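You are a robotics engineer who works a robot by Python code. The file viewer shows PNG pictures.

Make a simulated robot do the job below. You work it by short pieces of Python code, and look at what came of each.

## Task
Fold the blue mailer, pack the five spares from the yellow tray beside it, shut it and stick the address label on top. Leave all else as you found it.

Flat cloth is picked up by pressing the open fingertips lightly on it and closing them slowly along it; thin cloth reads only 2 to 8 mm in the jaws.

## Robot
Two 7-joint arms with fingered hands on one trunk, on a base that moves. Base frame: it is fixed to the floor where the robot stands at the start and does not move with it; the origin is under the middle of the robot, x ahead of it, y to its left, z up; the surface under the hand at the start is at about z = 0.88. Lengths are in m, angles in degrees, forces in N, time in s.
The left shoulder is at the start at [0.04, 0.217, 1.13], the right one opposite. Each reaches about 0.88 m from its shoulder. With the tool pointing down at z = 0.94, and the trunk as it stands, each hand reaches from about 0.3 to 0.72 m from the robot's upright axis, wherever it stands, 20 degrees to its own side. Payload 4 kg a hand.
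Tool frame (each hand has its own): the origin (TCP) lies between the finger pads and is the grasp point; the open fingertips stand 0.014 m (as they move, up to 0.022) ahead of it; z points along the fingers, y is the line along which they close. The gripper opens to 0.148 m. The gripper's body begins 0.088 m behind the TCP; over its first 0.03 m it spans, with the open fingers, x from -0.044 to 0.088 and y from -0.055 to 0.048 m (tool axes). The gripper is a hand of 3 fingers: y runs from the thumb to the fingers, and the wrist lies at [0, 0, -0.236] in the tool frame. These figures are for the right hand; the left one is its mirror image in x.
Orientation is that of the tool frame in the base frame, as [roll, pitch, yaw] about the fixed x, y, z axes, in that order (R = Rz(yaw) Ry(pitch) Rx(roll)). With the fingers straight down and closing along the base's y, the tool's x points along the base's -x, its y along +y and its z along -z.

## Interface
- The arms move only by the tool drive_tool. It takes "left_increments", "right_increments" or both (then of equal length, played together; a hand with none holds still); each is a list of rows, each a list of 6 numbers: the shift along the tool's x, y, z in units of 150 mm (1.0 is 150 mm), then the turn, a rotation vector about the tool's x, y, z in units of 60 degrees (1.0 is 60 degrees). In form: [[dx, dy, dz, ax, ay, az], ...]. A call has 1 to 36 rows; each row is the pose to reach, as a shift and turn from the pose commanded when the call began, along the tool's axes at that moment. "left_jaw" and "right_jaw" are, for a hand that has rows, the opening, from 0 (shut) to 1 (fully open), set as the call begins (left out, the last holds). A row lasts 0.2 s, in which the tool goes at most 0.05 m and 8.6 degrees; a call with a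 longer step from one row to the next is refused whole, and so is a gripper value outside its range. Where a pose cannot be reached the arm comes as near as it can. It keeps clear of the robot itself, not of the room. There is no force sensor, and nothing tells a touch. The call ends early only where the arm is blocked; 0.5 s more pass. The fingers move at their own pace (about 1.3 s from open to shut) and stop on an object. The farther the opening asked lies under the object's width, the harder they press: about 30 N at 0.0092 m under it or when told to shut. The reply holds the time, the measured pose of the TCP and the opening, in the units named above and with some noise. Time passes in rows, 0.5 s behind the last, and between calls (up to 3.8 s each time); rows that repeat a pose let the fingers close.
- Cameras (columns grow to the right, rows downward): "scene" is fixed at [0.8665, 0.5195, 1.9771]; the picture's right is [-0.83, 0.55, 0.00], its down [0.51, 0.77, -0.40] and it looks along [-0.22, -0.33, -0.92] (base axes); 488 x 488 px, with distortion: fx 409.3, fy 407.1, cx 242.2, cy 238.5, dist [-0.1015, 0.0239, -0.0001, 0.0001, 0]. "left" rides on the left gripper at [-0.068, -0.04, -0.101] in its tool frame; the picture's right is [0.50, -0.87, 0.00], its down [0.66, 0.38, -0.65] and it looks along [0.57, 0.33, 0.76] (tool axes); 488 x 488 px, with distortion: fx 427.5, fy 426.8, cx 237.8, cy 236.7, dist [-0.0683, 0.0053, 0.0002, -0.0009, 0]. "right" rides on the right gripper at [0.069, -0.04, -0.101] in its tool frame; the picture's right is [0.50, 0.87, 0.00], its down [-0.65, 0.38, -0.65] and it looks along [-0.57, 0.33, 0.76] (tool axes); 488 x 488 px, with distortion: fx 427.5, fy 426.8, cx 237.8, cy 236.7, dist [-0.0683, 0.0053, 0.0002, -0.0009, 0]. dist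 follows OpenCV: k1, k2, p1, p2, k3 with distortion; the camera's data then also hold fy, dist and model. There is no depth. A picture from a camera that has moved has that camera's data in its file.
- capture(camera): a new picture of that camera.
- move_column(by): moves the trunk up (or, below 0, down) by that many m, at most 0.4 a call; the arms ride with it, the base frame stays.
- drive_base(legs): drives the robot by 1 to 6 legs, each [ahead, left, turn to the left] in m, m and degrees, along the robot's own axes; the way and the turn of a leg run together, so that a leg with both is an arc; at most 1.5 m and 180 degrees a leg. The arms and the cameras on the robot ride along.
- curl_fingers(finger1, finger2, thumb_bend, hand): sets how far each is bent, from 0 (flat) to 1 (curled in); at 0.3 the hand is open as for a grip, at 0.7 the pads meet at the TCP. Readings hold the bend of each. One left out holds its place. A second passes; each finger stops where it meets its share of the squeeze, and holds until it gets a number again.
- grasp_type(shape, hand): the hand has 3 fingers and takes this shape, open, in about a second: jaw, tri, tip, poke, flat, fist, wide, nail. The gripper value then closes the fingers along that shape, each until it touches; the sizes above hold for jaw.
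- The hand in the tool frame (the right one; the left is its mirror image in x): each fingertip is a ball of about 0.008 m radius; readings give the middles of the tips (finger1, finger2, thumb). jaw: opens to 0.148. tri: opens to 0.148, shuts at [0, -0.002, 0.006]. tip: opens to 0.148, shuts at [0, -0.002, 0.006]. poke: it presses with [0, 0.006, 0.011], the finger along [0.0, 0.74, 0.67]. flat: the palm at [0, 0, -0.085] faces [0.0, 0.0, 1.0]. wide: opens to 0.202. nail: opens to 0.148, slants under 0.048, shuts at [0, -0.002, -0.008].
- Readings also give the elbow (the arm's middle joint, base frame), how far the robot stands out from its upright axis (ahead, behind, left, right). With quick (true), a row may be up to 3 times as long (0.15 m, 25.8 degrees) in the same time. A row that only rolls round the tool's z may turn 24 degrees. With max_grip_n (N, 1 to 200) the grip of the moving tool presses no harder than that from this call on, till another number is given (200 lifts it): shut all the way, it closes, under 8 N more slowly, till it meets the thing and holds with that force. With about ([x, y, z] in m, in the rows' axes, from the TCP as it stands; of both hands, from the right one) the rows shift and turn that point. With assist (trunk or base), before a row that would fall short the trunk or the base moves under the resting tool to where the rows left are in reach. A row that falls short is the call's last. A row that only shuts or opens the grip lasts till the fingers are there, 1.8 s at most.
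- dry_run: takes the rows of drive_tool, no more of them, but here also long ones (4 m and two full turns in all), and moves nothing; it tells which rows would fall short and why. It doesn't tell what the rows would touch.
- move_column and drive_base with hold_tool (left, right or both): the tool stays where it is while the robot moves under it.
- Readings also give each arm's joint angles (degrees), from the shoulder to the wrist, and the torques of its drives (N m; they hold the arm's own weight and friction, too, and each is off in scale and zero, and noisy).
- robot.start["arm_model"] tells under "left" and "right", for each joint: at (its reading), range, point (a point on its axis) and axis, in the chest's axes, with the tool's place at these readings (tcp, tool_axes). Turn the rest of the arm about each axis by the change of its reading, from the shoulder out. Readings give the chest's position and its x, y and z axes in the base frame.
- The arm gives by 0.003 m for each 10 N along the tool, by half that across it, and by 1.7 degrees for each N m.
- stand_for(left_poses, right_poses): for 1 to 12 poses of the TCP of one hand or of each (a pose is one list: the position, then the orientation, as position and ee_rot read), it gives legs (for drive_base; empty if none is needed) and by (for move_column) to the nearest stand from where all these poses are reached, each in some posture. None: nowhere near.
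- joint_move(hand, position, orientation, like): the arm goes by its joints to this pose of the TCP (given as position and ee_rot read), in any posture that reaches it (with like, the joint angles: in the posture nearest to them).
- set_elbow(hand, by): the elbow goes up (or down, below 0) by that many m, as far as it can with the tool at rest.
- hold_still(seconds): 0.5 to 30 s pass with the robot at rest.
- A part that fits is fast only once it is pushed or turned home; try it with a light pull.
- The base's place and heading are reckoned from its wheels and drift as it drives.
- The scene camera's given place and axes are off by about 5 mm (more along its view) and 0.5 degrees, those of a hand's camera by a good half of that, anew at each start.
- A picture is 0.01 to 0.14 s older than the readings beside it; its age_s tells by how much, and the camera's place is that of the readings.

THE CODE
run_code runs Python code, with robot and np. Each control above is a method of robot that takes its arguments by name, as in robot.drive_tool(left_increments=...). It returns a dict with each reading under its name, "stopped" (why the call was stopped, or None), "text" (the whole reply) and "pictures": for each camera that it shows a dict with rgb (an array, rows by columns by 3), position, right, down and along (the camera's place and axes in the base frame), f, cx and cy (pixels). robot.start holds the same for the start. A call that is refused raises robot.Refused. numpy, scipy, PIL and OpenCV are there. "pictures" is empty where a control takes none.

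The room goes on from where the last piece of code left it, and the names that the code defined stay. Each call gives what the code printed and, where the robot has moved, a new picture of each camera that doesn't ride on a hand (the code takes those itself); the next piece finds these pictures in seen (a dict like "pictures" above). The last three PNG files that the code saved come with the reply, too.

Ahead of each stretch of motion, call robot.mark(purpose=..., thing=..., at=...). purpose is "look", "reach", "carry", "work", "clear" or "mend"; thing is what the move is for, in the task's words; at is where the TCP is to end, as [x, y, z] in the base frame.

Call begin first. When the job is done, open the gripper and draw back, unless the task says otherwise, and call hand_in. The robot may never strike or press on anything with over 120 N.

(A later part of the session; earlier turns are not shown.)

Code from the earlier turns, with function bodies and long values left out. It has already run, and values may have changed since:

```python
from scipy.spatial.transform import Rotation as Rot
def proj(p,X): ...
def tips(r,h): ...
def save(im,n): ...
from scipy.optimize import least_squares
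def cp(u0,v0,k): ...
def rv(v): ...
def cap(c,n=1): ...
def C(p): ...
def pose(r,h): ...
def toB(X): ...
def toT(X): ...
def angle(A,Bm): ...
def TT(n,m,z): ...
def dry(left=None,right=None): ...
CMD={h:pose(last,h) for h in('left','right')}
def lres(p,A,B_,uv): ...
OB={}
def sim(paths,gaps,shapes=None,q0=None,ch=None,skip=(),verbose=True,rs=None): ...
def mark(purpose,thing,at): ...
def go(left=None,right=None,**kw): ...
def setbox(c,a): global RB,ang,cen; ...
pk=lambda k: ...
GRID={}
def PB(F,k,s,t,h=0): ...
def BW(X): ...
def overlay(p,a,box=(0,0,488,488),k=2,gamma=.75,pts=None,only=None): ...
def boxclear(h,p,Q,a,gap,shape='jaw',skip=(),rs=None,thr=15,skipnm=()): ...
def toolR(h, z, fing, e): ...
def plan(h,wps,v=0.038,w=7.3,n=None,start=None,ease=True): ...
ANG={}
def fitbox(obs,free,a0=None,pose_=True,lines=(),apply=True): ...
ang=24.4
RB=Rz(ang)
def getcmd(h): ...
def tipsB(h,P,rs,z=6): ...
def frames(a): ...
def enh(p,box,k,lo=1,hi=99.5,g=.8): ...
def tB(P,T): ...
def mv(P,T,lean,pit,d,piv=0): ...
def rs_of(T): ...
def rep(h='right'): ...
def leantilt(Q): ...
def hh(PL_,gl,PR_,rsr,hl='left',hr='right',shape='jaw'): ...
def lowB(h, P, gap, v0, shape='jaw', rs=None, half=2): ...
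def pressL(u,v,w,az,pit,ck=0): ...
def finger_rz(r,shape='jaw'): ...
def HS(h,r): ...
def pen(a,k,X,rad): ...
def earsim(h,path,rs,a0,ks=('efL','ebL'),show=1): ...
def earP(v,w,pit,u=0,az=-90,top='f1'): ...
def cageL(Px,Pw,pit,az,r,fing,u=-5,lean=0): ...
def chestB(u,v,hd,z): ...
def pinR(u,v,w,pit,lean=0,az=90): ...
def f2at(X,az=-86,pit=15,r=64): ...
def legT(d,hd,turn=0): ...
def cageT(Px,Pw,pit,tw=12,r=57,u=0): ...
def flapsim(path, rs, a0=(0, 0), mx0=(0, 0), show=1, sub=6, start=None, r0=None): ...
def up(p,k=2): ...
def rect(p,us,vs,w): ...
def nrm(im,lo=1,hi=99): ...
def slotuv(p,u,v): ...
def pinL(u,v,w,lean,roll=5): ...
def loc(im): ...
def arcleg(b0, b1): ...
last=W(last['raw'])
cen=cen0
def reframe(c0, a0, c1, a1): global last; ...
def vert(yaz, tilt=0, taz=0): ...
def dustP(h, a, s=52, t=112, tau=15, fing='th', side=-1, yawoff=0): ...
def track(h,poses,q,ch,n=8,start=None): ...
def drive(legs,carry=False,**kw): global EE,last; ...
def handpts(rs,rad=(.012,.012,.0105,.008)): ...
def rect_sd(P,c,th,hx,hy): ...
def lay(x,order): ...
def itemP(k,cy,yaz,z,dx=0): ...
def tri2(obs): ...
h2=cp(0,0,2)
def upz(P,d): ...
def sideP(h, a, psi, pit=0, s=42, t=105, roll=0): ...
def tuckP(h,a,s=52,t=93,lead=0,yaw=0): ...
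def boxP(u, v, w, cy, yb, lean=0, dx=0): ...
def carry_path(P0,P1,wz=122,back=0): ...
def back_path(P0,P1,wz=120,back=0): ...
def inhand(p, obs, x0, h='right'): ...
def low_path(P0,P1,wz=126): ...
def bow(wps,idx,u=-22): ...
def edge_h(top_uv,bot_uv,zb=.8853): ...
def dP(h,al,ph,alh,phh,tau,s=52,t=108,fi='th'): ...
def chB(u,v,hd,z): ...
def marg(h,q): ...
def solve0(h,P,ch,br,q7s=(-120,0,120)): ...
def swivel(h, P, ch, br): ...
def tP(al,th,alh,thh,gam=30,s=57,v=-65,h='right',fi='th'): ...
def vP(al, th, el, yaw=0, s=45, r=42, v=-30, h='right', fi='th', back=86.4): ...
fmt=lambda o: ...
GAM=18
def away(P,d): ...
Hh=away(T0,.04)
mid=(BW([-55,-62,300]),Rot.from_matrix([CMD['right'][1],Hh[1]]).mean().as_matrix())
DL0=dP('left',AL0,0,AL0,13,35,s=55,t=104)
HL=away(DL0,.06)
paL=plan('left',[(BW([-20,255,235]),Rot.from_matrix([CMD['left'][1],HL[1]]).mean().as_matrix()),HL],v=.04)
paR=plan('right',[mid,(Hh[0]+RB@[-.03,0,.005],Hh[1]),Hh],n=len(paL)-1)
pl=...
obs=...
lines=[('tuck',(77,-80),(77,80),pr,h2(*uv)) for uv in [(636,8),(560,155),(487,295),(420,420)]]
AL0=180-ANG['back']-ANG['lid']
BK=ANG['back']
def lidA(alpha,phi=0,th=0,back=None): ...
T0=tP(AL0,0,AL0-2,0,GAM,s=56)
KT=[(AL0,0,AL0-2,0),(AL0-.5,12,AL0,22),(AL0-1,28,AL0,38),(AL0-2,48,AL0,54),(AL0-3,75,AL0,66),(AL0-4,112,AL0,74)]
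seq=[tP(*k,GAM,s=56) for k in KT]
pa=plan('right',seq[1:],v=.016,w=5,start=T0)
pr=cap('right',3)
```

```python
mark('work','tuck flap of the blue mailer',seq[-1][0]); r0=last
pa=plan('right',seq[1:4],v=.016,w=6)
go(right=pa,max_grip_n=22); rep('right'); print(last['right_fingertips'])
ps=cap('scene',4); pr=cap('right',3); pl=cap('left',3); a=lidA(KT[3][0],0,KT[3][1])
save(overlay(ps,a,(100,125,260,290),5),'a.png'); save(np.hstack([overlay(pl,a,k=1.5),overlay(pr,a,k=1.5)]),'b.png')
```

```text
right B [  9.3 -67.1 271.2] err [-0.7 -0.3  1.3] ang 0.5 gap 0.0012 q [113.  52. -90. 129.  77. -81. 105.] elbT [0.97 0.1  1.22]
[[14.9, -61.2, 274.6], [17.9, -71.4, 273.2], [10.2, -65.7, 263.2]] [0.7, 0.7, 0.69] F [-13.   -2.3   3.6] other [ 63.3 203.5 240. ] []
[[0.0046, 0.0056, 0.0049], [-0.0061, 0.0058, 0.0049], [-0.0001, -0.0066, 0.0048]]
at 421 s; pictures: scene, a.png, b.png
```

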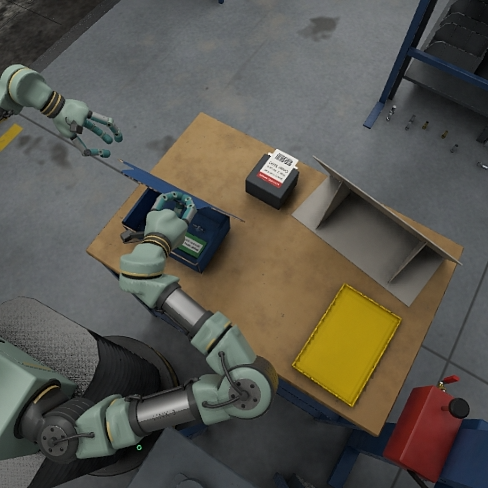

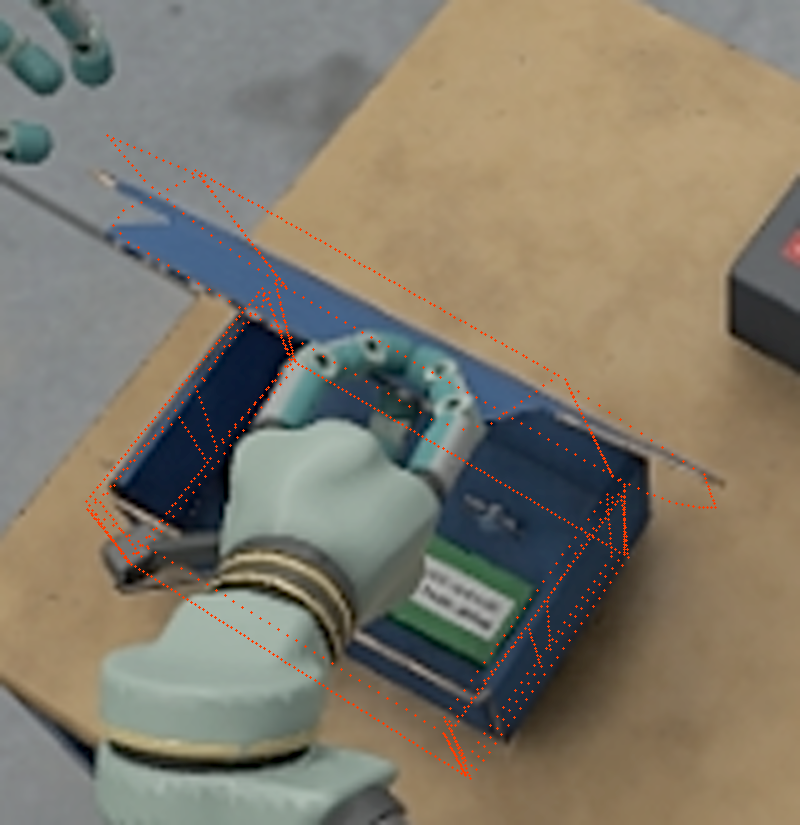

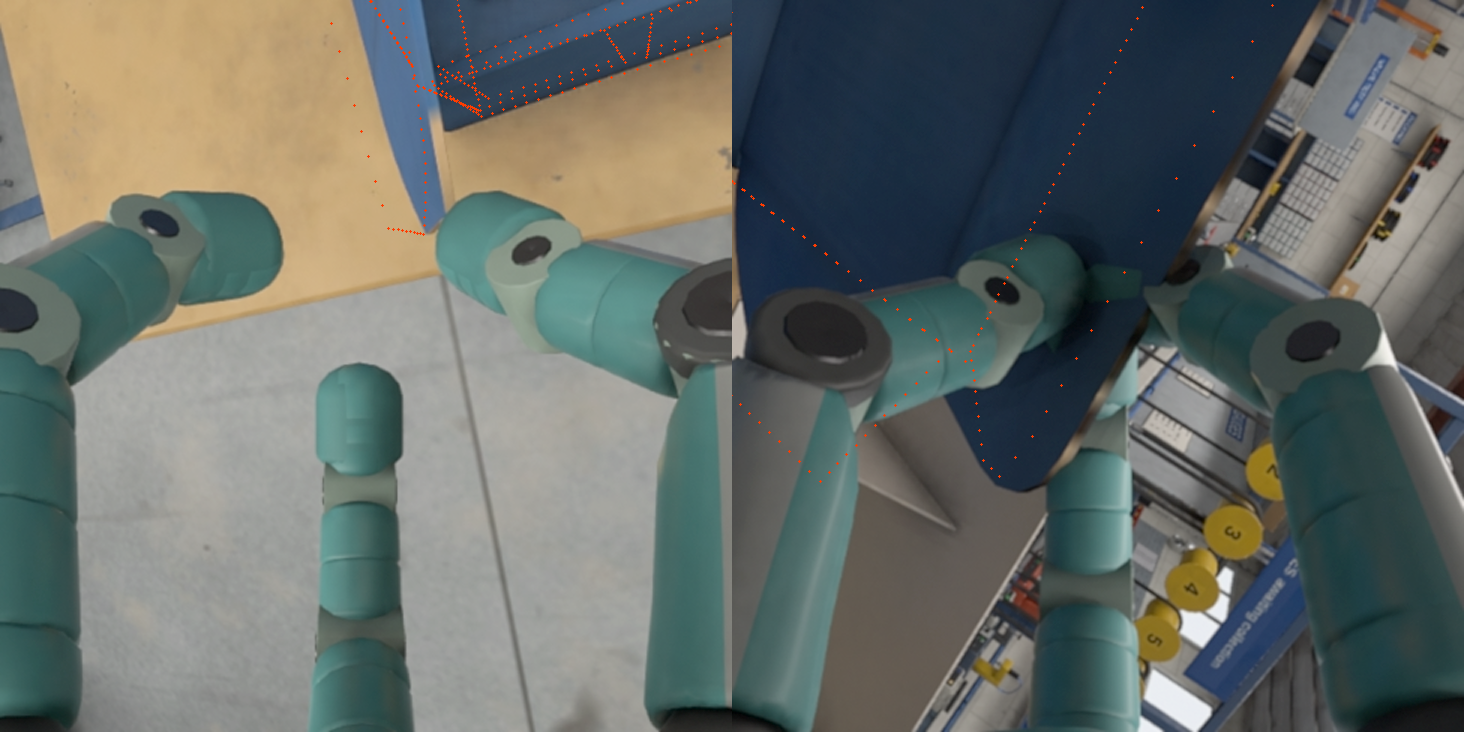

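```python
c=cp(100,125,5); c15=cp(0,0,1.5)
obs=[('dustL',74,122,ps,c(92,173)),('dustR',74,95,ps,c(724,484)),('base',-80,-123,ps,c(510,742)),('front',82.5,120,ps,c(110,488)),('base',80,-123.5,ps,c(650,520)),('tuck',66,105,ps,c(106,238)),
     ('base',80,123.5,pl,c15(446,131)),('dustL',74,67,pl,c15(428,234)),('tuck',58,-108,pr,c15(992-732,480)),('tuck',72,-102,pr,c15(1025-732,490))]
lines=[('tuck',(77,-80),(77,80),pr,c15(x-732,y)) for x,y in [(1322,5),(1180,265),(1085,425)]]+[('tuck',(0,-80),(0,80),pr,c15(x-732,y)) for x,y in [(1065,0),(950,265)]]
a=fitbox(obs,['lid','back','tuck'],a0=lidA(68,0,25),lines=lines,apply=False)
def fitshow(obs,free,a0,lines=(),box=(100,125,260,290)):
    a=fitbox(obs,free,a0=a0,lines=lines); print('alpha',180-a['back']-a['lid'])
    save(overlay(ps,a,box,5),'a.png'); save(np.hstack([overlay(pl,a,k=1.5),overlay(pr,a,k=1.5)]),'b.png'); return a
a=fitshow(obs,['lid','back','tuck'],lidA(68,0,25),lines)
z=RB.T@pose(last,'right')[1][:,2]; print('hand elev',np.degrees(np.arctan2(-z[2],z[0])), toB(tips(last,'right')).round(1))
F=frames(a); o,e1,e2,n=F['tuck']; X=toB(tips(last,'right'))-o; print(np.c_[X@e1,X@e2,X@n].round(1))
```

```text
res [ 0.6 -1.2 -1.2  0.4 -0.3 -0.2  1.5 -0.2  1.2 -0.6  1.3 -2.9  0.2 -0.9
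  0.9 -0.9 -1.6 -5.3  0.1  3.2 -2.2  1.5 -0.1 -1.3  0.8] shift B [24.9 -2.4] turn 2.38 {'lid': np.float64(30.7), 'back': np.float64(85.1), 'tuck': np.float64(12.0)}
res [ 0.6 -1.2 -1.2  0.4 -0.3 -0.2  1.5 -0.2  1.2 -0.6  1.3 -2.9  0.2 -0.9
  0.9 -0.9 -1.6 -5.3  0.1  3.2 -2.2  1.5 -0.1 -1.3  0.8] shift B [24.9 -2.4] turn 2.38 {'lid': np.float64(30.7), 'back': np.float64(85.1), 'tuck': np.float64(12.0)}
box T [ 0.6915 -0.3081  0.8821] yaw T -177.91
alpha 64.17121702327361
hand elev 28.257129552970923 [[-12.5 -58.4 274.6]
 [ -9.9 -68.7 273.2]
 [-17.3 -62.7 263.2]]
[[ 61.4 -58.4  -7. ]
 [ 58.6 -68.7  -8.2]
 [ 55.3 -62.7   3.8]]
at 421 s; pictures: a.png, b.png
```

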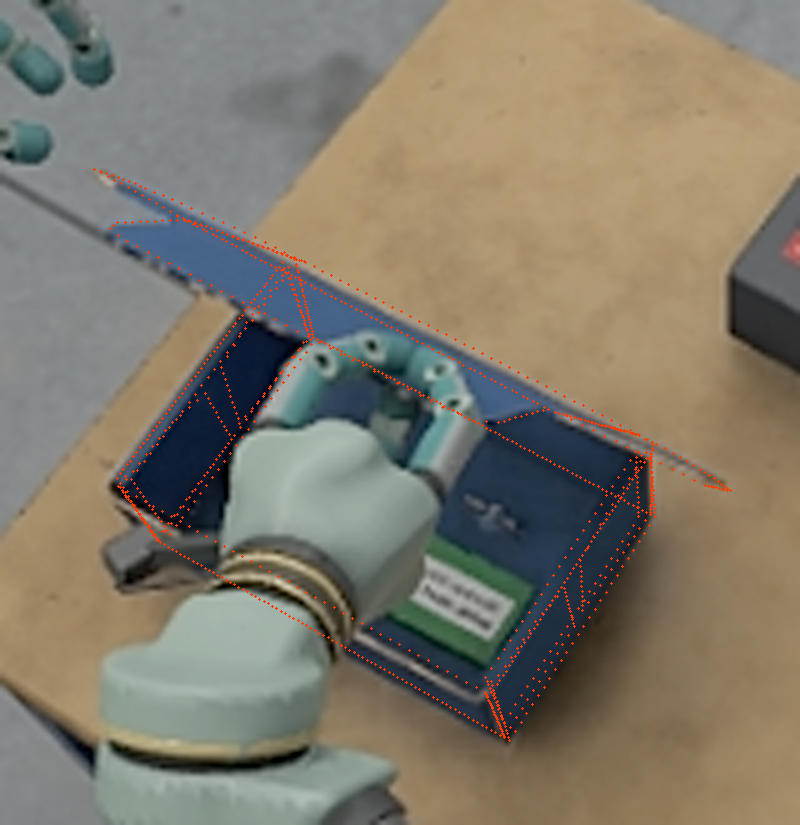

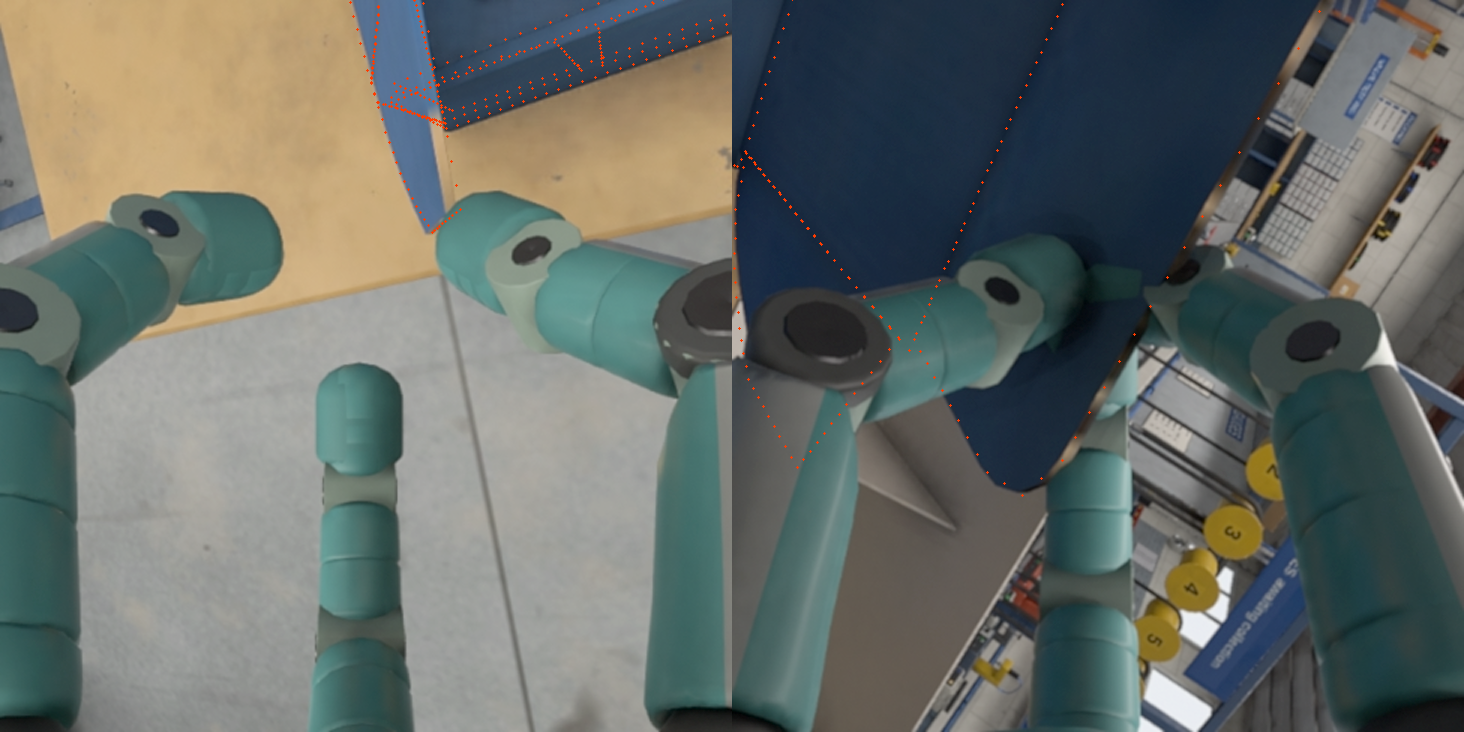

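```python
BK=ANG['back']
def tP2(al,th,el,s=58,v=-64):
    return tP(al,th,el,0,GAM,s=s,v=v)
cur=tP2(64.2,12,28.3); print('model-cmd',((cur[0]-CMD['right'][0])@RB*1000).round(1),angle(cur[1],CMD['right'][1]))
KT=[(72,17,26),(81,25,23),(86,42,12),(86,62,7),(83,88,6),(79,112,6)]
seq=[tP2(*k) for k in KT]
pa=plan('right',seq,v=.014,w=5); sim({'right':pa},{'right':.003}); dry(right=pa)
r0=last; go(right=plan('right',seq[:2],v=.012,w=5)); rep('right'); print(last['right_fingertips'])
ps=cap('scene',4); pr=cap('right',3); pl=cap('left',3); a=lidA(KT[1][0],0,KT[1][1])
save(overlay(ps,a,(100,125,260,290),5),'a.png'); save(np.hstack([overlay(pl,a,k=1.5),overlay(pr,a,k=1.5)]),'b.png')
```

```text
model-cmd [-1.9 -2.   2.7] 2.3772960709132045
right 14 rows err 0.0001 q [ 78.  55. -79. 135.  27. -77. 104.] elb [0.97 0.11 1.08] wr [ 0.91 -0.16  1.11]
   
DRY: ok
right B [ 26.9 -68.  288.2] err [ 0.6 -2.1  0.3] ang 0.6 gap 0.0017 q [109.  52. -88. 121.  70. -72.  94.] elbT [0.96 0.1  1.21]
[[32.1, -62.1, 292.1], [34.8, -71.7, 290.1], [28.0, -66.4, 278.9]] [0.7, 0.7, 0.69] F [ 4.4  1.5 -3.5] other [ 46.9 204.2 240. ] []
[[0.0046, 0.0056, 0.0049], [-0.0056, 0.0049, 0.005], [0.0, -0.0081, 0.0049]]
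at 423 s; pictures: scene, a.png, b.png
```

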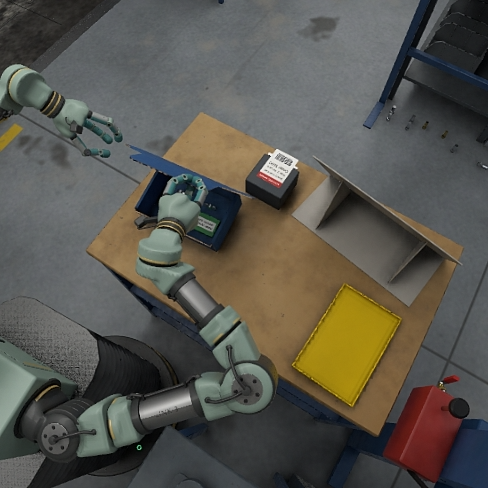

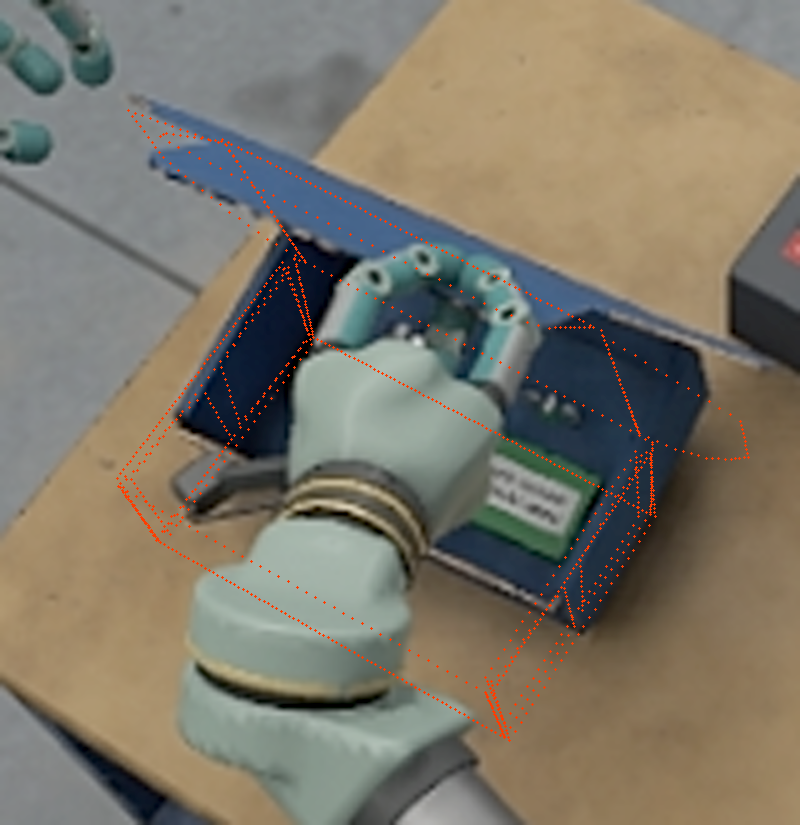

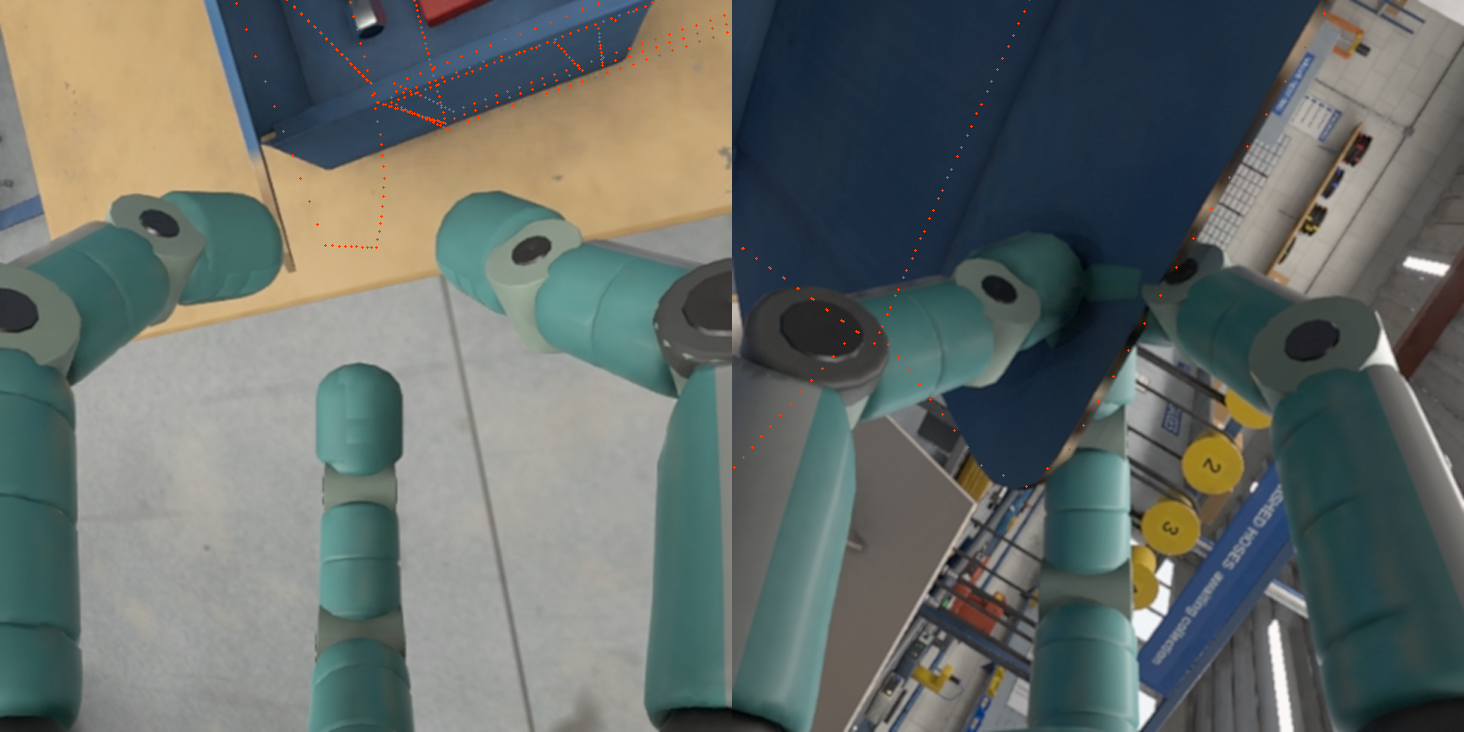

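```python
ps=cap('scene',10); pr=cap('right',5); pl=cap('left',5)
save(enh(ps,(118,135,278,265),7,g=.6),'a.png'); save(enh(pl,(120,0,460,200),4,g=.7),'b.png')
```

```text
at 423 s; pictures: a.png, b.png
```

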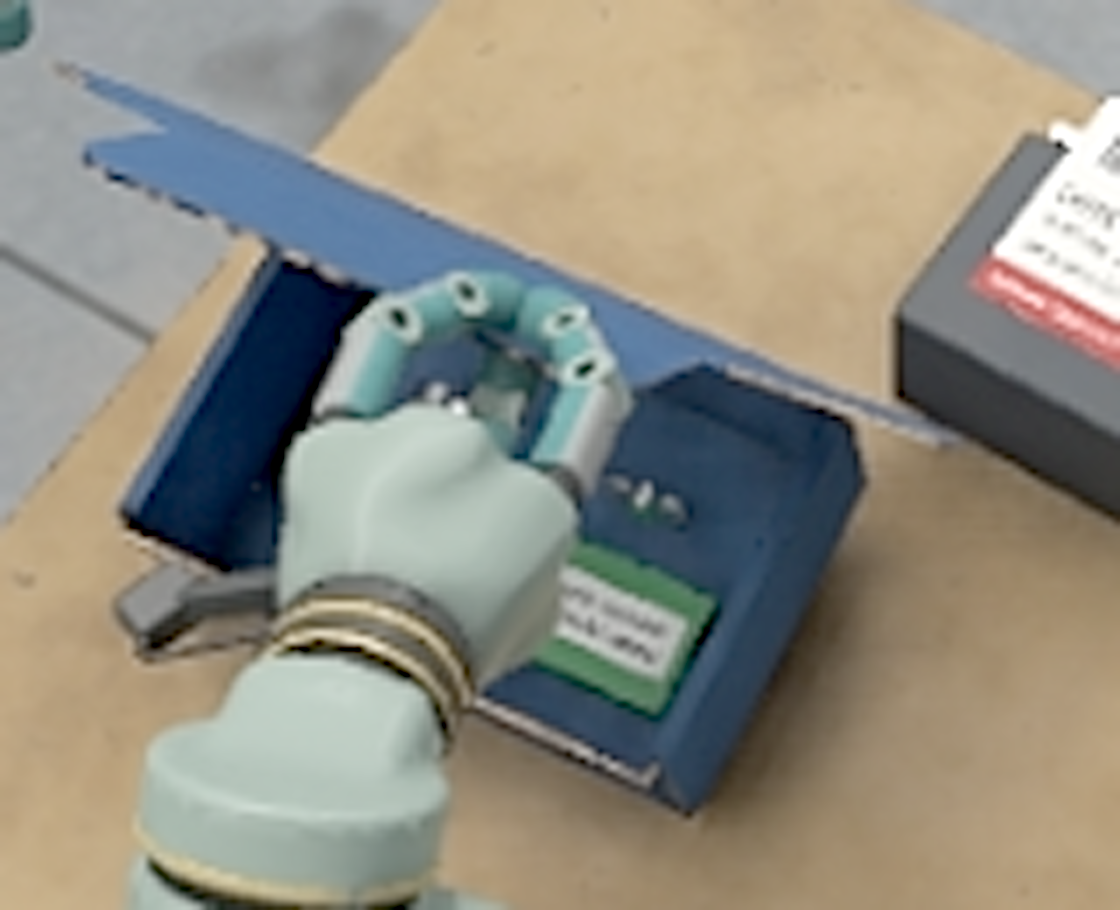

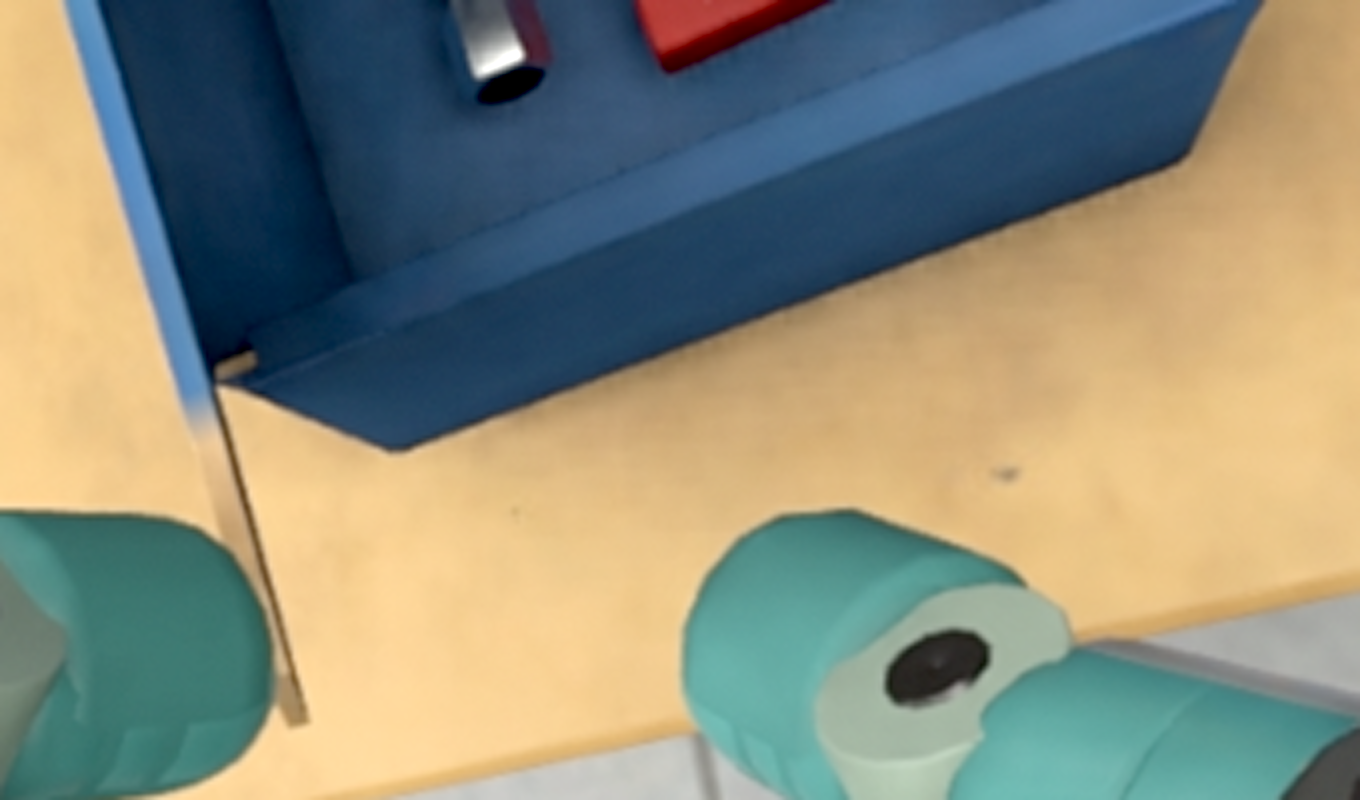

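```python
def fit6(obs,free,a0,lines=(),x0=(0,0,0)):
    def mk(x): a=dict(a0); a.update({k:x[6+i] for i,k in enumerate(free)}); return a
    def f(x):
        F=frames(mk(x)); Rq=RB@rv(np.radians(x[3:6])); cc=BW(x[:3]); w=lambda k,s,t: cc+Rq@PB(F,k,s,t,-.8)/1000; sg=lambda p: .7 if p['cam']=='scene' else 2.5
        r=[(proj(C(p),w(k,s,t))-uv)/sg(p) for k,s,t,p,uv in obs]+[[lres(C(p),w(k,*a_),w(k,*b_),uv)/sg(p)] for k,a_,b_,p,uv in lines]
        return np.concatenate(r+[x[:6]*.01,(x[6:]-[a0.get(k,0) for k in free])*.02])
    s=least_squares(f,list(x0)+[0,0,0]+[a0.get(k,0) for k in free],loss='soft_l1'); a=mk(s.x); n=2*len(obs)+len(lines)
    Rq=rv(np.radians(s.x[3:6])); cor=[(s.x[:3]+Rq@[u,v,0])[2].round(1) for u,v in((-80,-123),(-80,123),(80,-123),(80,123))]
    print('res',f(s.x)[:n].round(1),'\nshift',s.x[:3].round(1),'rot',s.x[3:6].round(1),'corner heights FR FL BR BL',cor,{k:round(float(a[k]),1) for k in free}); return s.x,a
c=cp(118,135,7); c4=cp(120,0,4)
obs=[('dustL',74,122,ps,c(52,66)),('dustR',74,122,ps,c(946,446)),('base',-80,-123,ps,c(692,815)),('front',82.5,120,ps,c(122,520)),('base',80,-123.5,ps,c(866,484)),('tuck',66,105,ps,c(84,155)),('front',82.5,-120,ps,c(645,786)),
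     ('base',80,123.5,pl,c4(398,452)),('base',-80,123.5,pl,c4(1186,158)),('dustL',74,122,pl,c4(298,724)),('back',82,120,pl,c4(215,372)),('top'+'L',3.5,76,pl,c4(256,360)),('tuck',58,-108,pr,c15(984-732,475)),('tuck',72,-102,pr,c15(1020-732,487))]
lines=[('tuck',(77,-80),(77,80),pr,c15(x-732,y)) for x,y in [(1326,5),(1180,262),(1085,420)]]+[('tuck',(0,-80),(0,80),pr,c15(x-732,y)) for x,y in [(1075,0),(955,255)]]
x6,a=fit6(obs,['lid','back','tuck','front'],lidA(64,0,15),lines,x0=(55,0,5))
F=frames(a); Rq=RB@rv(np.radians(x6[3:6])); cl=np.vstack([BW(x6[:3])+PB(F,k,*GRID[pk(k)].T,-.8)@Rq.T/1000 for k in F]); print('to dispenser',OB['disp'].query(cl)[0].min(),'centre T',toT(BW(x6[:3])).round(3))
o,e1,e2,n=F['tuck']; X=(tips(last,'right')-BW(x6[:3]))@Rq*1000-o; print(np.c_[X@e1,X@e2,X@n].round(1)); e=rv(np.radians(x6[3:6]))@e1; print('tuck elev',np.degrees(np.arctan2(e[2],-e[0])))
```

```text
res [-0.8 -1.9 -1.5  0.7  0.2  0.2 -0.5  1.1  1.1 -0.3 -0.2 -2.2  0.3 -1.3
  0.5  0.1  0.4  0.3 -0.2 -3.7  0.1  0.5 -0.4 -0.8  0.8 -0.9  0.2  2.2
  0.2  0.9  0.2  0.5 -0.4] 
shift [69.4  1.  13. ] rot [ 0.2 -8.9  2.9] corner heights FR FL BR BL [np.float64(0.8), np.float64(0.5), np.float64(25.6), np.float64(25.3)] {'lid': 22.6, 'back': 87.2, 'tuck': 16.0, 'front': 85.0}
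to dispenser 0.05073179365980746 centre T [ 0.622 -0.312  0.895]
[[ 59.8 -61.4  -8.6]
 [ 56.9 -71.2  -8.8]
 [ 53.6 -65.5   3.7]]
tuck elev 45.309022869276596
at 423 s; pictures: none, as the robot has not moved
```

```python
Rq=RB@rv(np.radians(x6[3:6])); pn=tips(last,'right').mean(0)
yawn=ang+x6[5]; cen_old,ang_old=cen.copy(),ang
setbox(TT(.703,-.312,cen[2]),yawn); BK=86
ANG.update(lidA(66,0,17))
Pf=tP2(66,17,26,s=57,v=-66)
dR=angle(Pf[1],CMD['right'][1]); print('move',((Pf[0]-CMD['right'][0])@RB*1000).round(1),dR)
midR=(CMD['right'][0]+(Pf[0]-CMD['right'][0])*[.9,.9,.35],Rot.from_matrix([CMD['right'][1],Pf[1]]).mean().as_matrix())
def pinL2(u,v,w,lean,fi='f1',out=0):
    z=np.array([np.sin(np.radians(lean)),-np.sin(np.radians(out)),-np.cos(np.radians(lean))]); Q=toolR('left',z,fi,[0,-1,0]); return BW([u,v,w])-Q@[0,0,.006],Q
WP=pinL2(-12,123,52,24); WH=pinL2(-32,126,112,24)
print(tipsB('left',WP,(30,30,30)),boxclear('left',*WP,ANG,.03,thr=25),boxclear('left',*WH,ANG,.03,thr=25))
m1=(BW([-45,215,215]),Rot.from_matrix([CMD['left'][1],WH[1]]).mean().as_matrix())
paL=plan('left',[(CMD['left'][0]+RB@[-.04,.012,0],CMD['left'][1]),m1,WH],v=.035); paR=plan('right',[midR,Pf],n=len(paL))
print([boxclear('left',p,Q,ANG,.036,thr=20) for p,Q in paL]); sim({'left':paL+[WP],'right':paR},{'left':.036,'right':.003})
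for al,th,el in ((72,45,6),(78,80,5),(78,112,5)):
    P=tP2(al,th,el,s=57,v=-66); print(boxclear('left',*WP,lidA(al,0,th),.01,thr=25,skip=('inL','outL','topL','efL','ebL'))); sim({'left':paL+[WP],'right':paR+[P]},{'left':.01,'right':.003})
```

```text
box T [ 0.703  -0.312   0.8821] yaw T -174.99
move [-52.4   4.1 -16.1] 4.18785942864851
[[-12.   93.   52. ]
 [ 11.7 138.   62.6]
 [-35.7 138.   41.4]] front:19th efL:6thtip ebL:5f2tip outL:2thtip topL:8f2 inL:7f1tip efL:21thtip outL:15thtip topL:15thtip inL:21thtip
['', '', '', '', '', '', '', '', '', '', 'outL:15thtip topL:15thtip']
left 12 rows err 0.0000 q [ 107.   15. -109.  100. -125.   84. -146.] elb [ 0.92 -0.68  1.23] wr [ 0.83 -0.42  1.15]
right 11 rows err 0.0001 q [104.  55. -80. 131.  76. -80.  97.] elb [0.97 0.11 1.19] wr [ 0.91 -0.15  1.25]
   l-table 36 thtip@11
front:19th tuck:24wrist
left 12 rows err 0.0000 q [ 107.   15. -109.  100. -125.   84. -146.] elb [ 0.92 -0.68  1.23] wr [ 0.83 -0.42  1.15]
right 12 rows err 0.0001 q [ 89.  58. -79. 140.  38. -78. 104.] elb [0.98 0.12 1.13] wr [ 0.93 -0.15  1.16]
   l-table 41 thtip@11
front:19th
left 12 rows err 0.0000 q [ 107.   15. -109.  100. -125.   84. -146.] elb [ 0.92 -0.68  1.23] wr [ 0.83 -0.42  1.15]
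right 12 rows err 0.0001 q [ 84.  57. -80. 138.  31. -75. 104.] elb [0.97 0.12 1.11] wr [ 0.93 -0.15  1.14]
   l-table 41 thtip@11
front:19th
left 12 rows err 0.0000 q [ 107.   15. -109.  100. -125.   84. -146.] elb [ 0.92 -0.68  1.23] wr [ 0.83 -0.42  1.15]
right 12 rows err 0.0001 q [ 79.  57. -81. 136.  23. -73. 104.] elb [0.98 0.12 1.09] wr [ 0.92 -0.15  1.11]
   l-table 41 thtip@11
at 423 s; pictures: none, as the robot has not moved
```

```python
mark('mend','blue mailer, which slid and tilted while its tuck flap was folded',Pf[0])
go(left=paL,right=paR); print(last['right_fingertips'])
ps=cap('scene',8); pr=cap('right',4); pl=cap('left',4); a=ANG
save(overlay(ps,a,(100,125,260,290),6),'a.png'); save(np.hstack([overlay(pl,a,k=1.5),overlay(pr,a,k=1.5)]),'b.png')
```

```text
left B [-33.9 124.6 116.9] err [ 0.5 -1.4 -0.6] ang 0.2 gap 0.0365 q [ 112.   17. -102.  104. -123.   93. -151.] elbT [ 0.94 -0.69  1.25]
right B [-18.  -68.8 271.1] err [ 0.4 -1.  -0.7] ang 0.4 gap 0.0012 q [110.  56. -87. 131.  74. -75.  98.] elbT [0.98 0.11 1.21]
[[0.0049, 0.0052, 0.0055], [-0.004, 0.005, 0.0052], [-0.0001, -0.0081, 0.0067]]
at 426 s; pictures: scene, a.png, b.png
```

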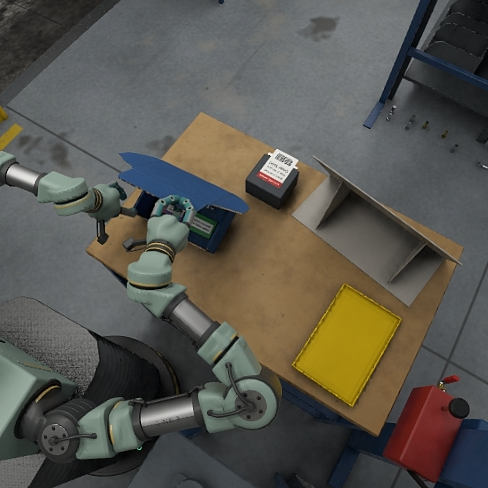

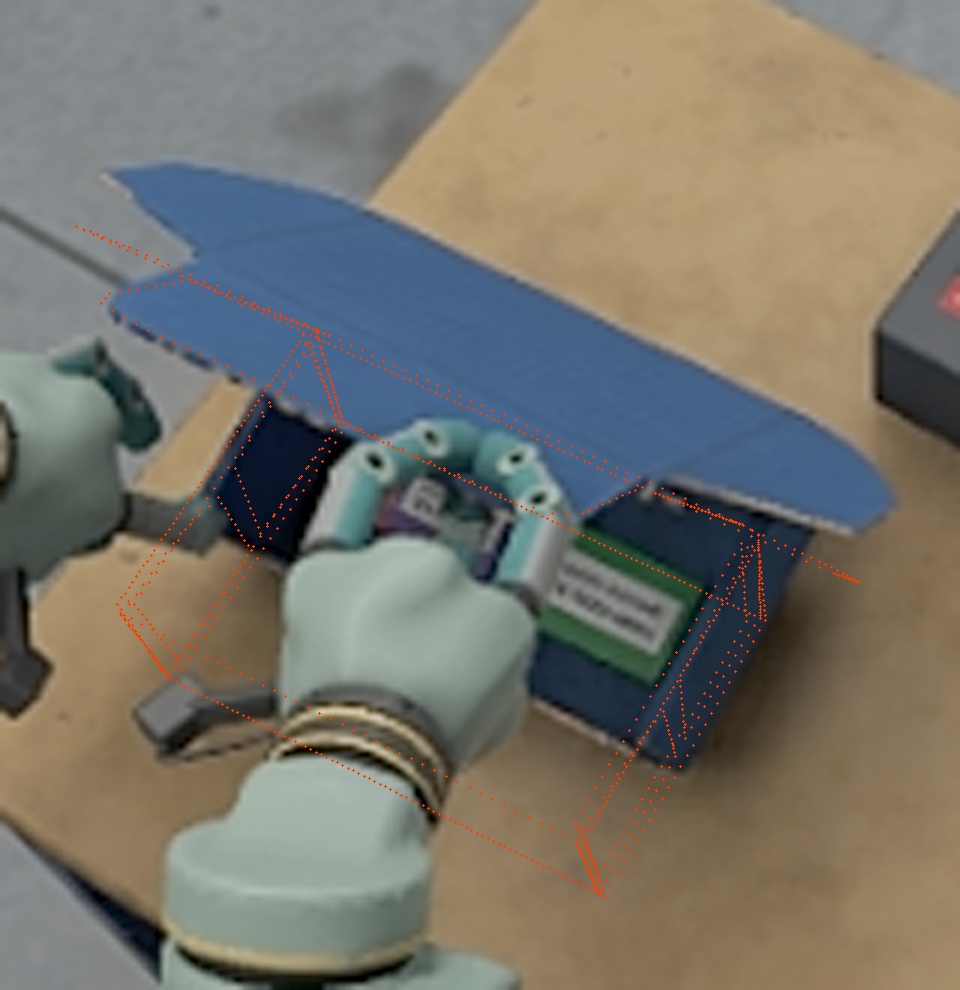

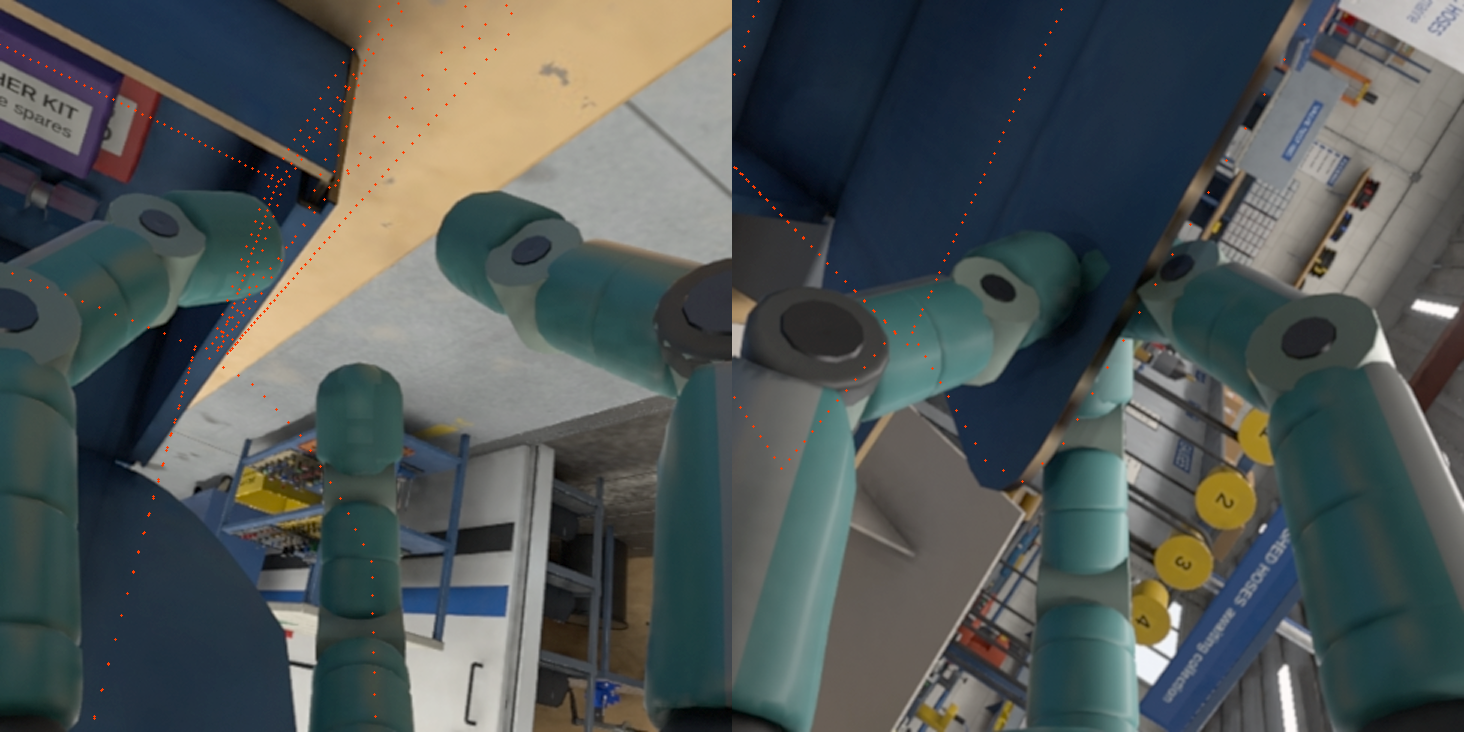

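```python
c=cp(100,125,6)
obs=[('dustL',74,122,ps,c(102,177)),('dustL',74,67,ps,c(176,163)),('dustR',74,122,ps,c(856,532)),('dustR',74,67,ps,c(898,499)),('base',-80,-123,ps,c(682,772)),('tuck',66,105,ps,c(106,303)),('front',82.5,-120,ps,c(645,760)),('lid',150,112,ps,c(195,255)),('lid',150,-112,ps,c(660,478)),
     ('base',-80,123,pl,c15(355,45)),('front',82.5,120,pl,c15(337,181)),('dustL',0,2,pl,c15(118,462)),('dustL',74,67,pl,c15(284,632)),('tuck',58,-108,pr,c15(978-732,484)),('tuck',72,-102,pr,c15(1005-732,490))]
lines=[('tuck',(77,-80),(77,80),pr,c15(x-732,y)) for x,y in [(1297,5),(1168,240),(1075,405)]]+[('tuck',(0,-80),(0,80),pr,c15(x-732,y)) for x,y in [(1112,10),(1010,215)]]+[('lid',(0,-80),(0,80),pr,c15(x-732,y)) for x,y in [(920,5),(850,180)]]
x6,a6=fit6(obs,['lid','back','tuck','front'],lidA(64,0,15),lines,x0=(70,0,20))
def ov6(p,x6,a,*args,**kw):
    global cen,RB
    c0,R0=cen,RB; cen,RB=BW(x6[:3]),RB@rv(np.radians(x6[3:6]))
    try: return overlay(p,a,*args,**kw)
    finally: cen,RB=c0,R0
save(ov6(ps,x6,a6,(100,125,260,290),6),'a.png'); save(np.hstack([ov6(pl,x6,a6,k=1.5),ov6(pr,x6,a6,k=1.5)]),'b.png')
F=frames(a6); Rq=RB@rv(np.radians(x6[3:6])); o,e1,e2,n=F['tuck']; X=(tips(last,'right')-BW(x6[:3]))@Rq*1000-o; print(np.c_[X@e1,X@e2,X@n].round(1)); e=rv(np.radians(x6[3:6]))@e1; print('tuck elev',np.degrees(np.arctan2(e[2],-e[0])))
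```

```text
res [-0.   0.1  0.1  1.  -0.6  1.7  0.2  2.9  1.  -0.2  0.4  0.  -1.8 -2.5
  1.7 -1.   1.  -0.8  1.3  0.1  0.1 -0.2 -0.3  0.3  3.3 -0.7  0.3 -0.6
  0.   3.1 -0.1  0.3  0.1  0.1 -0.3 -1.2 -0.8] 
shift [72.5 -7.2 22.1] rot [ -0.7 -12.5  -1.5] corner heights FR FL BR BL [np.float64(6.0), np.float64(3.6), np.float64(40.6), np.float64(38.2)] {'lid': 31.8, 'back': 89.0, 'tuck': 9.7, 'front': 85.1}
[[ 55.3 -60.1  -9. ]
 [ 52.6 -68.6  -9.3]
 [ 50.  -64.4   3.5]]
tuck elev 37.038361668970886
at 426 s; pictures: a.png, b.png
```

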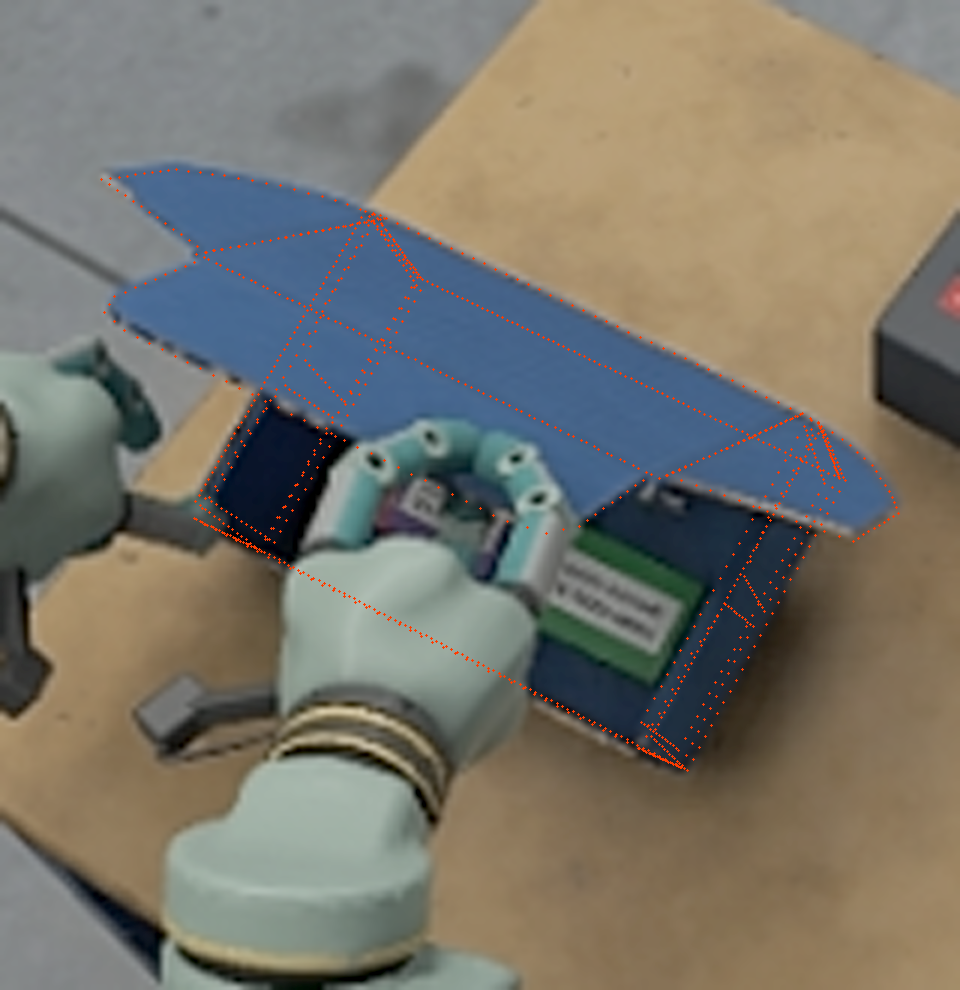

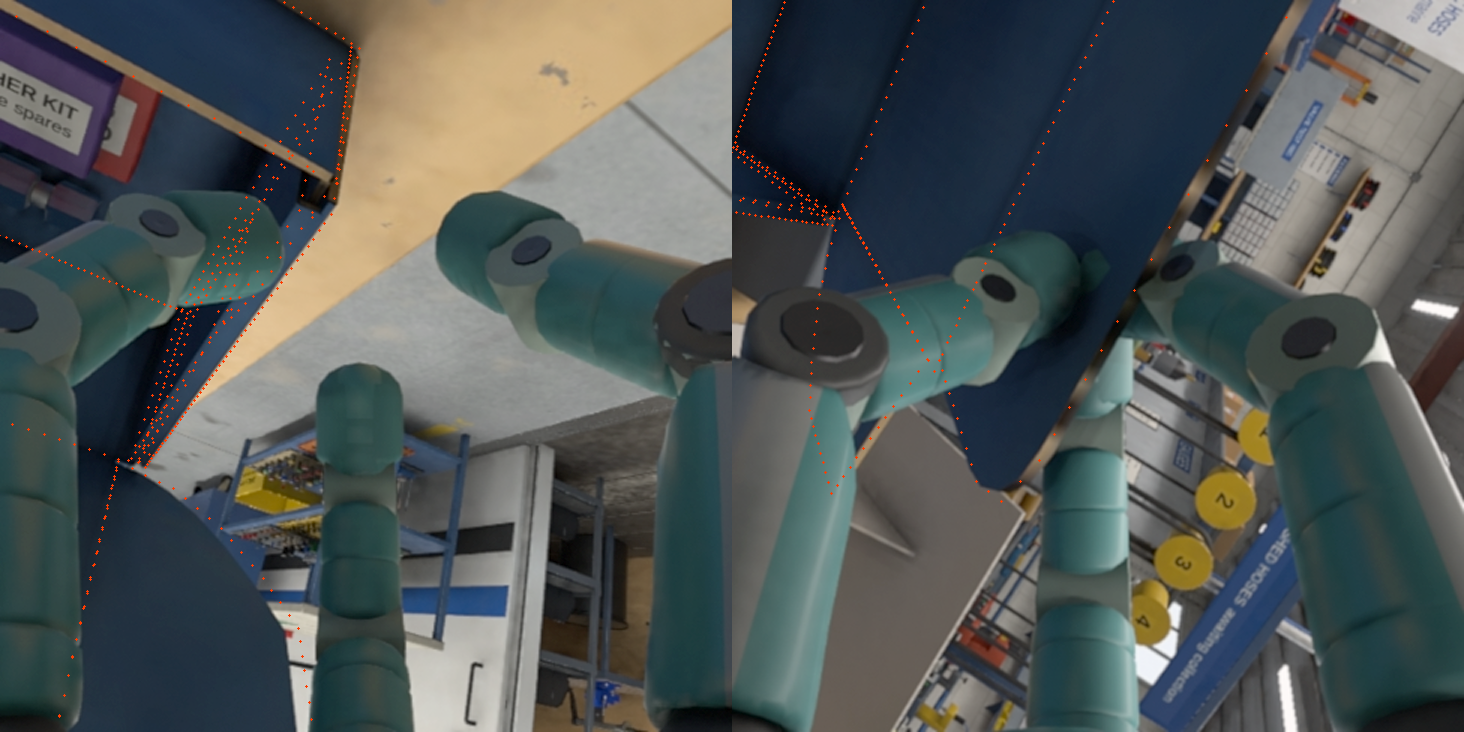

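```python
fe=x6[:3]+rv(np.radians(x6[3:6]))@[-80,0,0]; print(fe)
setbox(BW([fe[0]+80,fe[1],0]),ang+x6[5]); BK=87
ANG.update(lidA(72,0,10)); ANG['front']=85
Pf=tP2(71.5,11,44,s=52.5,v=-64.5); print('move',((Pf[0]-CMD['right'][0])@RB*1000).round(1),angle(Pf[1],CMD['right'][1]))
midR=((CMD['right'][0]+Pf[0])/2+[0,0,.002],Rot.from_matrix([CMD['right'][1],Pf[1]]).mean().as_matrix())
WP=pinL2(-18,123,52,24); WH=pinL2(-38,125,113,24)
paR=plan('right',[midR,Pf],v=.016); paL=plan('left',[WH],n=len(paR))
sim({'left':paL+[WP],'right':paR},{'left':.036,'right':.003}); print(boxclear('left',*WH,ANG,.036,thr=25),boxclear('left',*WP,ANG,.036,thr=25))
mark('mend','blue mailer, tilted on its front edge',Pf[0])
go(left=paL,right=paR); print(last['right_fingertips'])
ps=cap('scene',8); pr=cap('right',4); pl=cap('left',4); a=ANG
save(overlay(ps,a,(110,115,280,270),6),'a.png'); save(np.hstack([overlay(pl,a,k=1.5),overlay(pr,a,k=1.5)]),'b.png')
```

```text
[-5.55179869 -5.14495543  4.80876883]
box T [ 0.6284 -0.3134  0.8821] yaw T -176.52
move [98.2 -1.2  9.1] 18.064519743327697
left 9 rows err 0.0001 q [ 105.   11. -110.   81. -118.   78. -161.] elb [ 0.92 -0.65  1.22] wr [ 0.76 -0.43  1.15]
right 8 rows err 0.0000 q [109.  42. -83.  95. 102. -79.  74.] elb [0.93 0.05 1.23] wr [ 0.78 -0.16  1.32]
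   l-table 36 thtip@8 | a- 77 wrist/cam@5
efL:20thtip outL:16thtip topL:16thtip inL:22thtip front:19th efL:7thtip ebL:8f2tip outL:4thtip topL:9f2 inL:11f1tip
left B [-39.1 124.9 118.9] err [ 1.3 -0.1  0.4] ang 0.4 gap 0.0365 q [ 110.   13. -104.   85. -119.   89. -165.] elbT [ 0.93 -0.67  1.25]
right B [  5.3 -66.1 283.2] err [-1.9  0.2  2.3] ang 0.4 gap 0.0013 q [113.  43. -88.  94. 104. -76.  73.] elbT [0.93 0.05 1.24]
[[0.0049, 0.0052, 0.0055], [-0.0067, 0.004, 0.0053], [0.0001, -0.0098, 0.0066]]
at 429 s; pictures: scene, a.png, b.png
```

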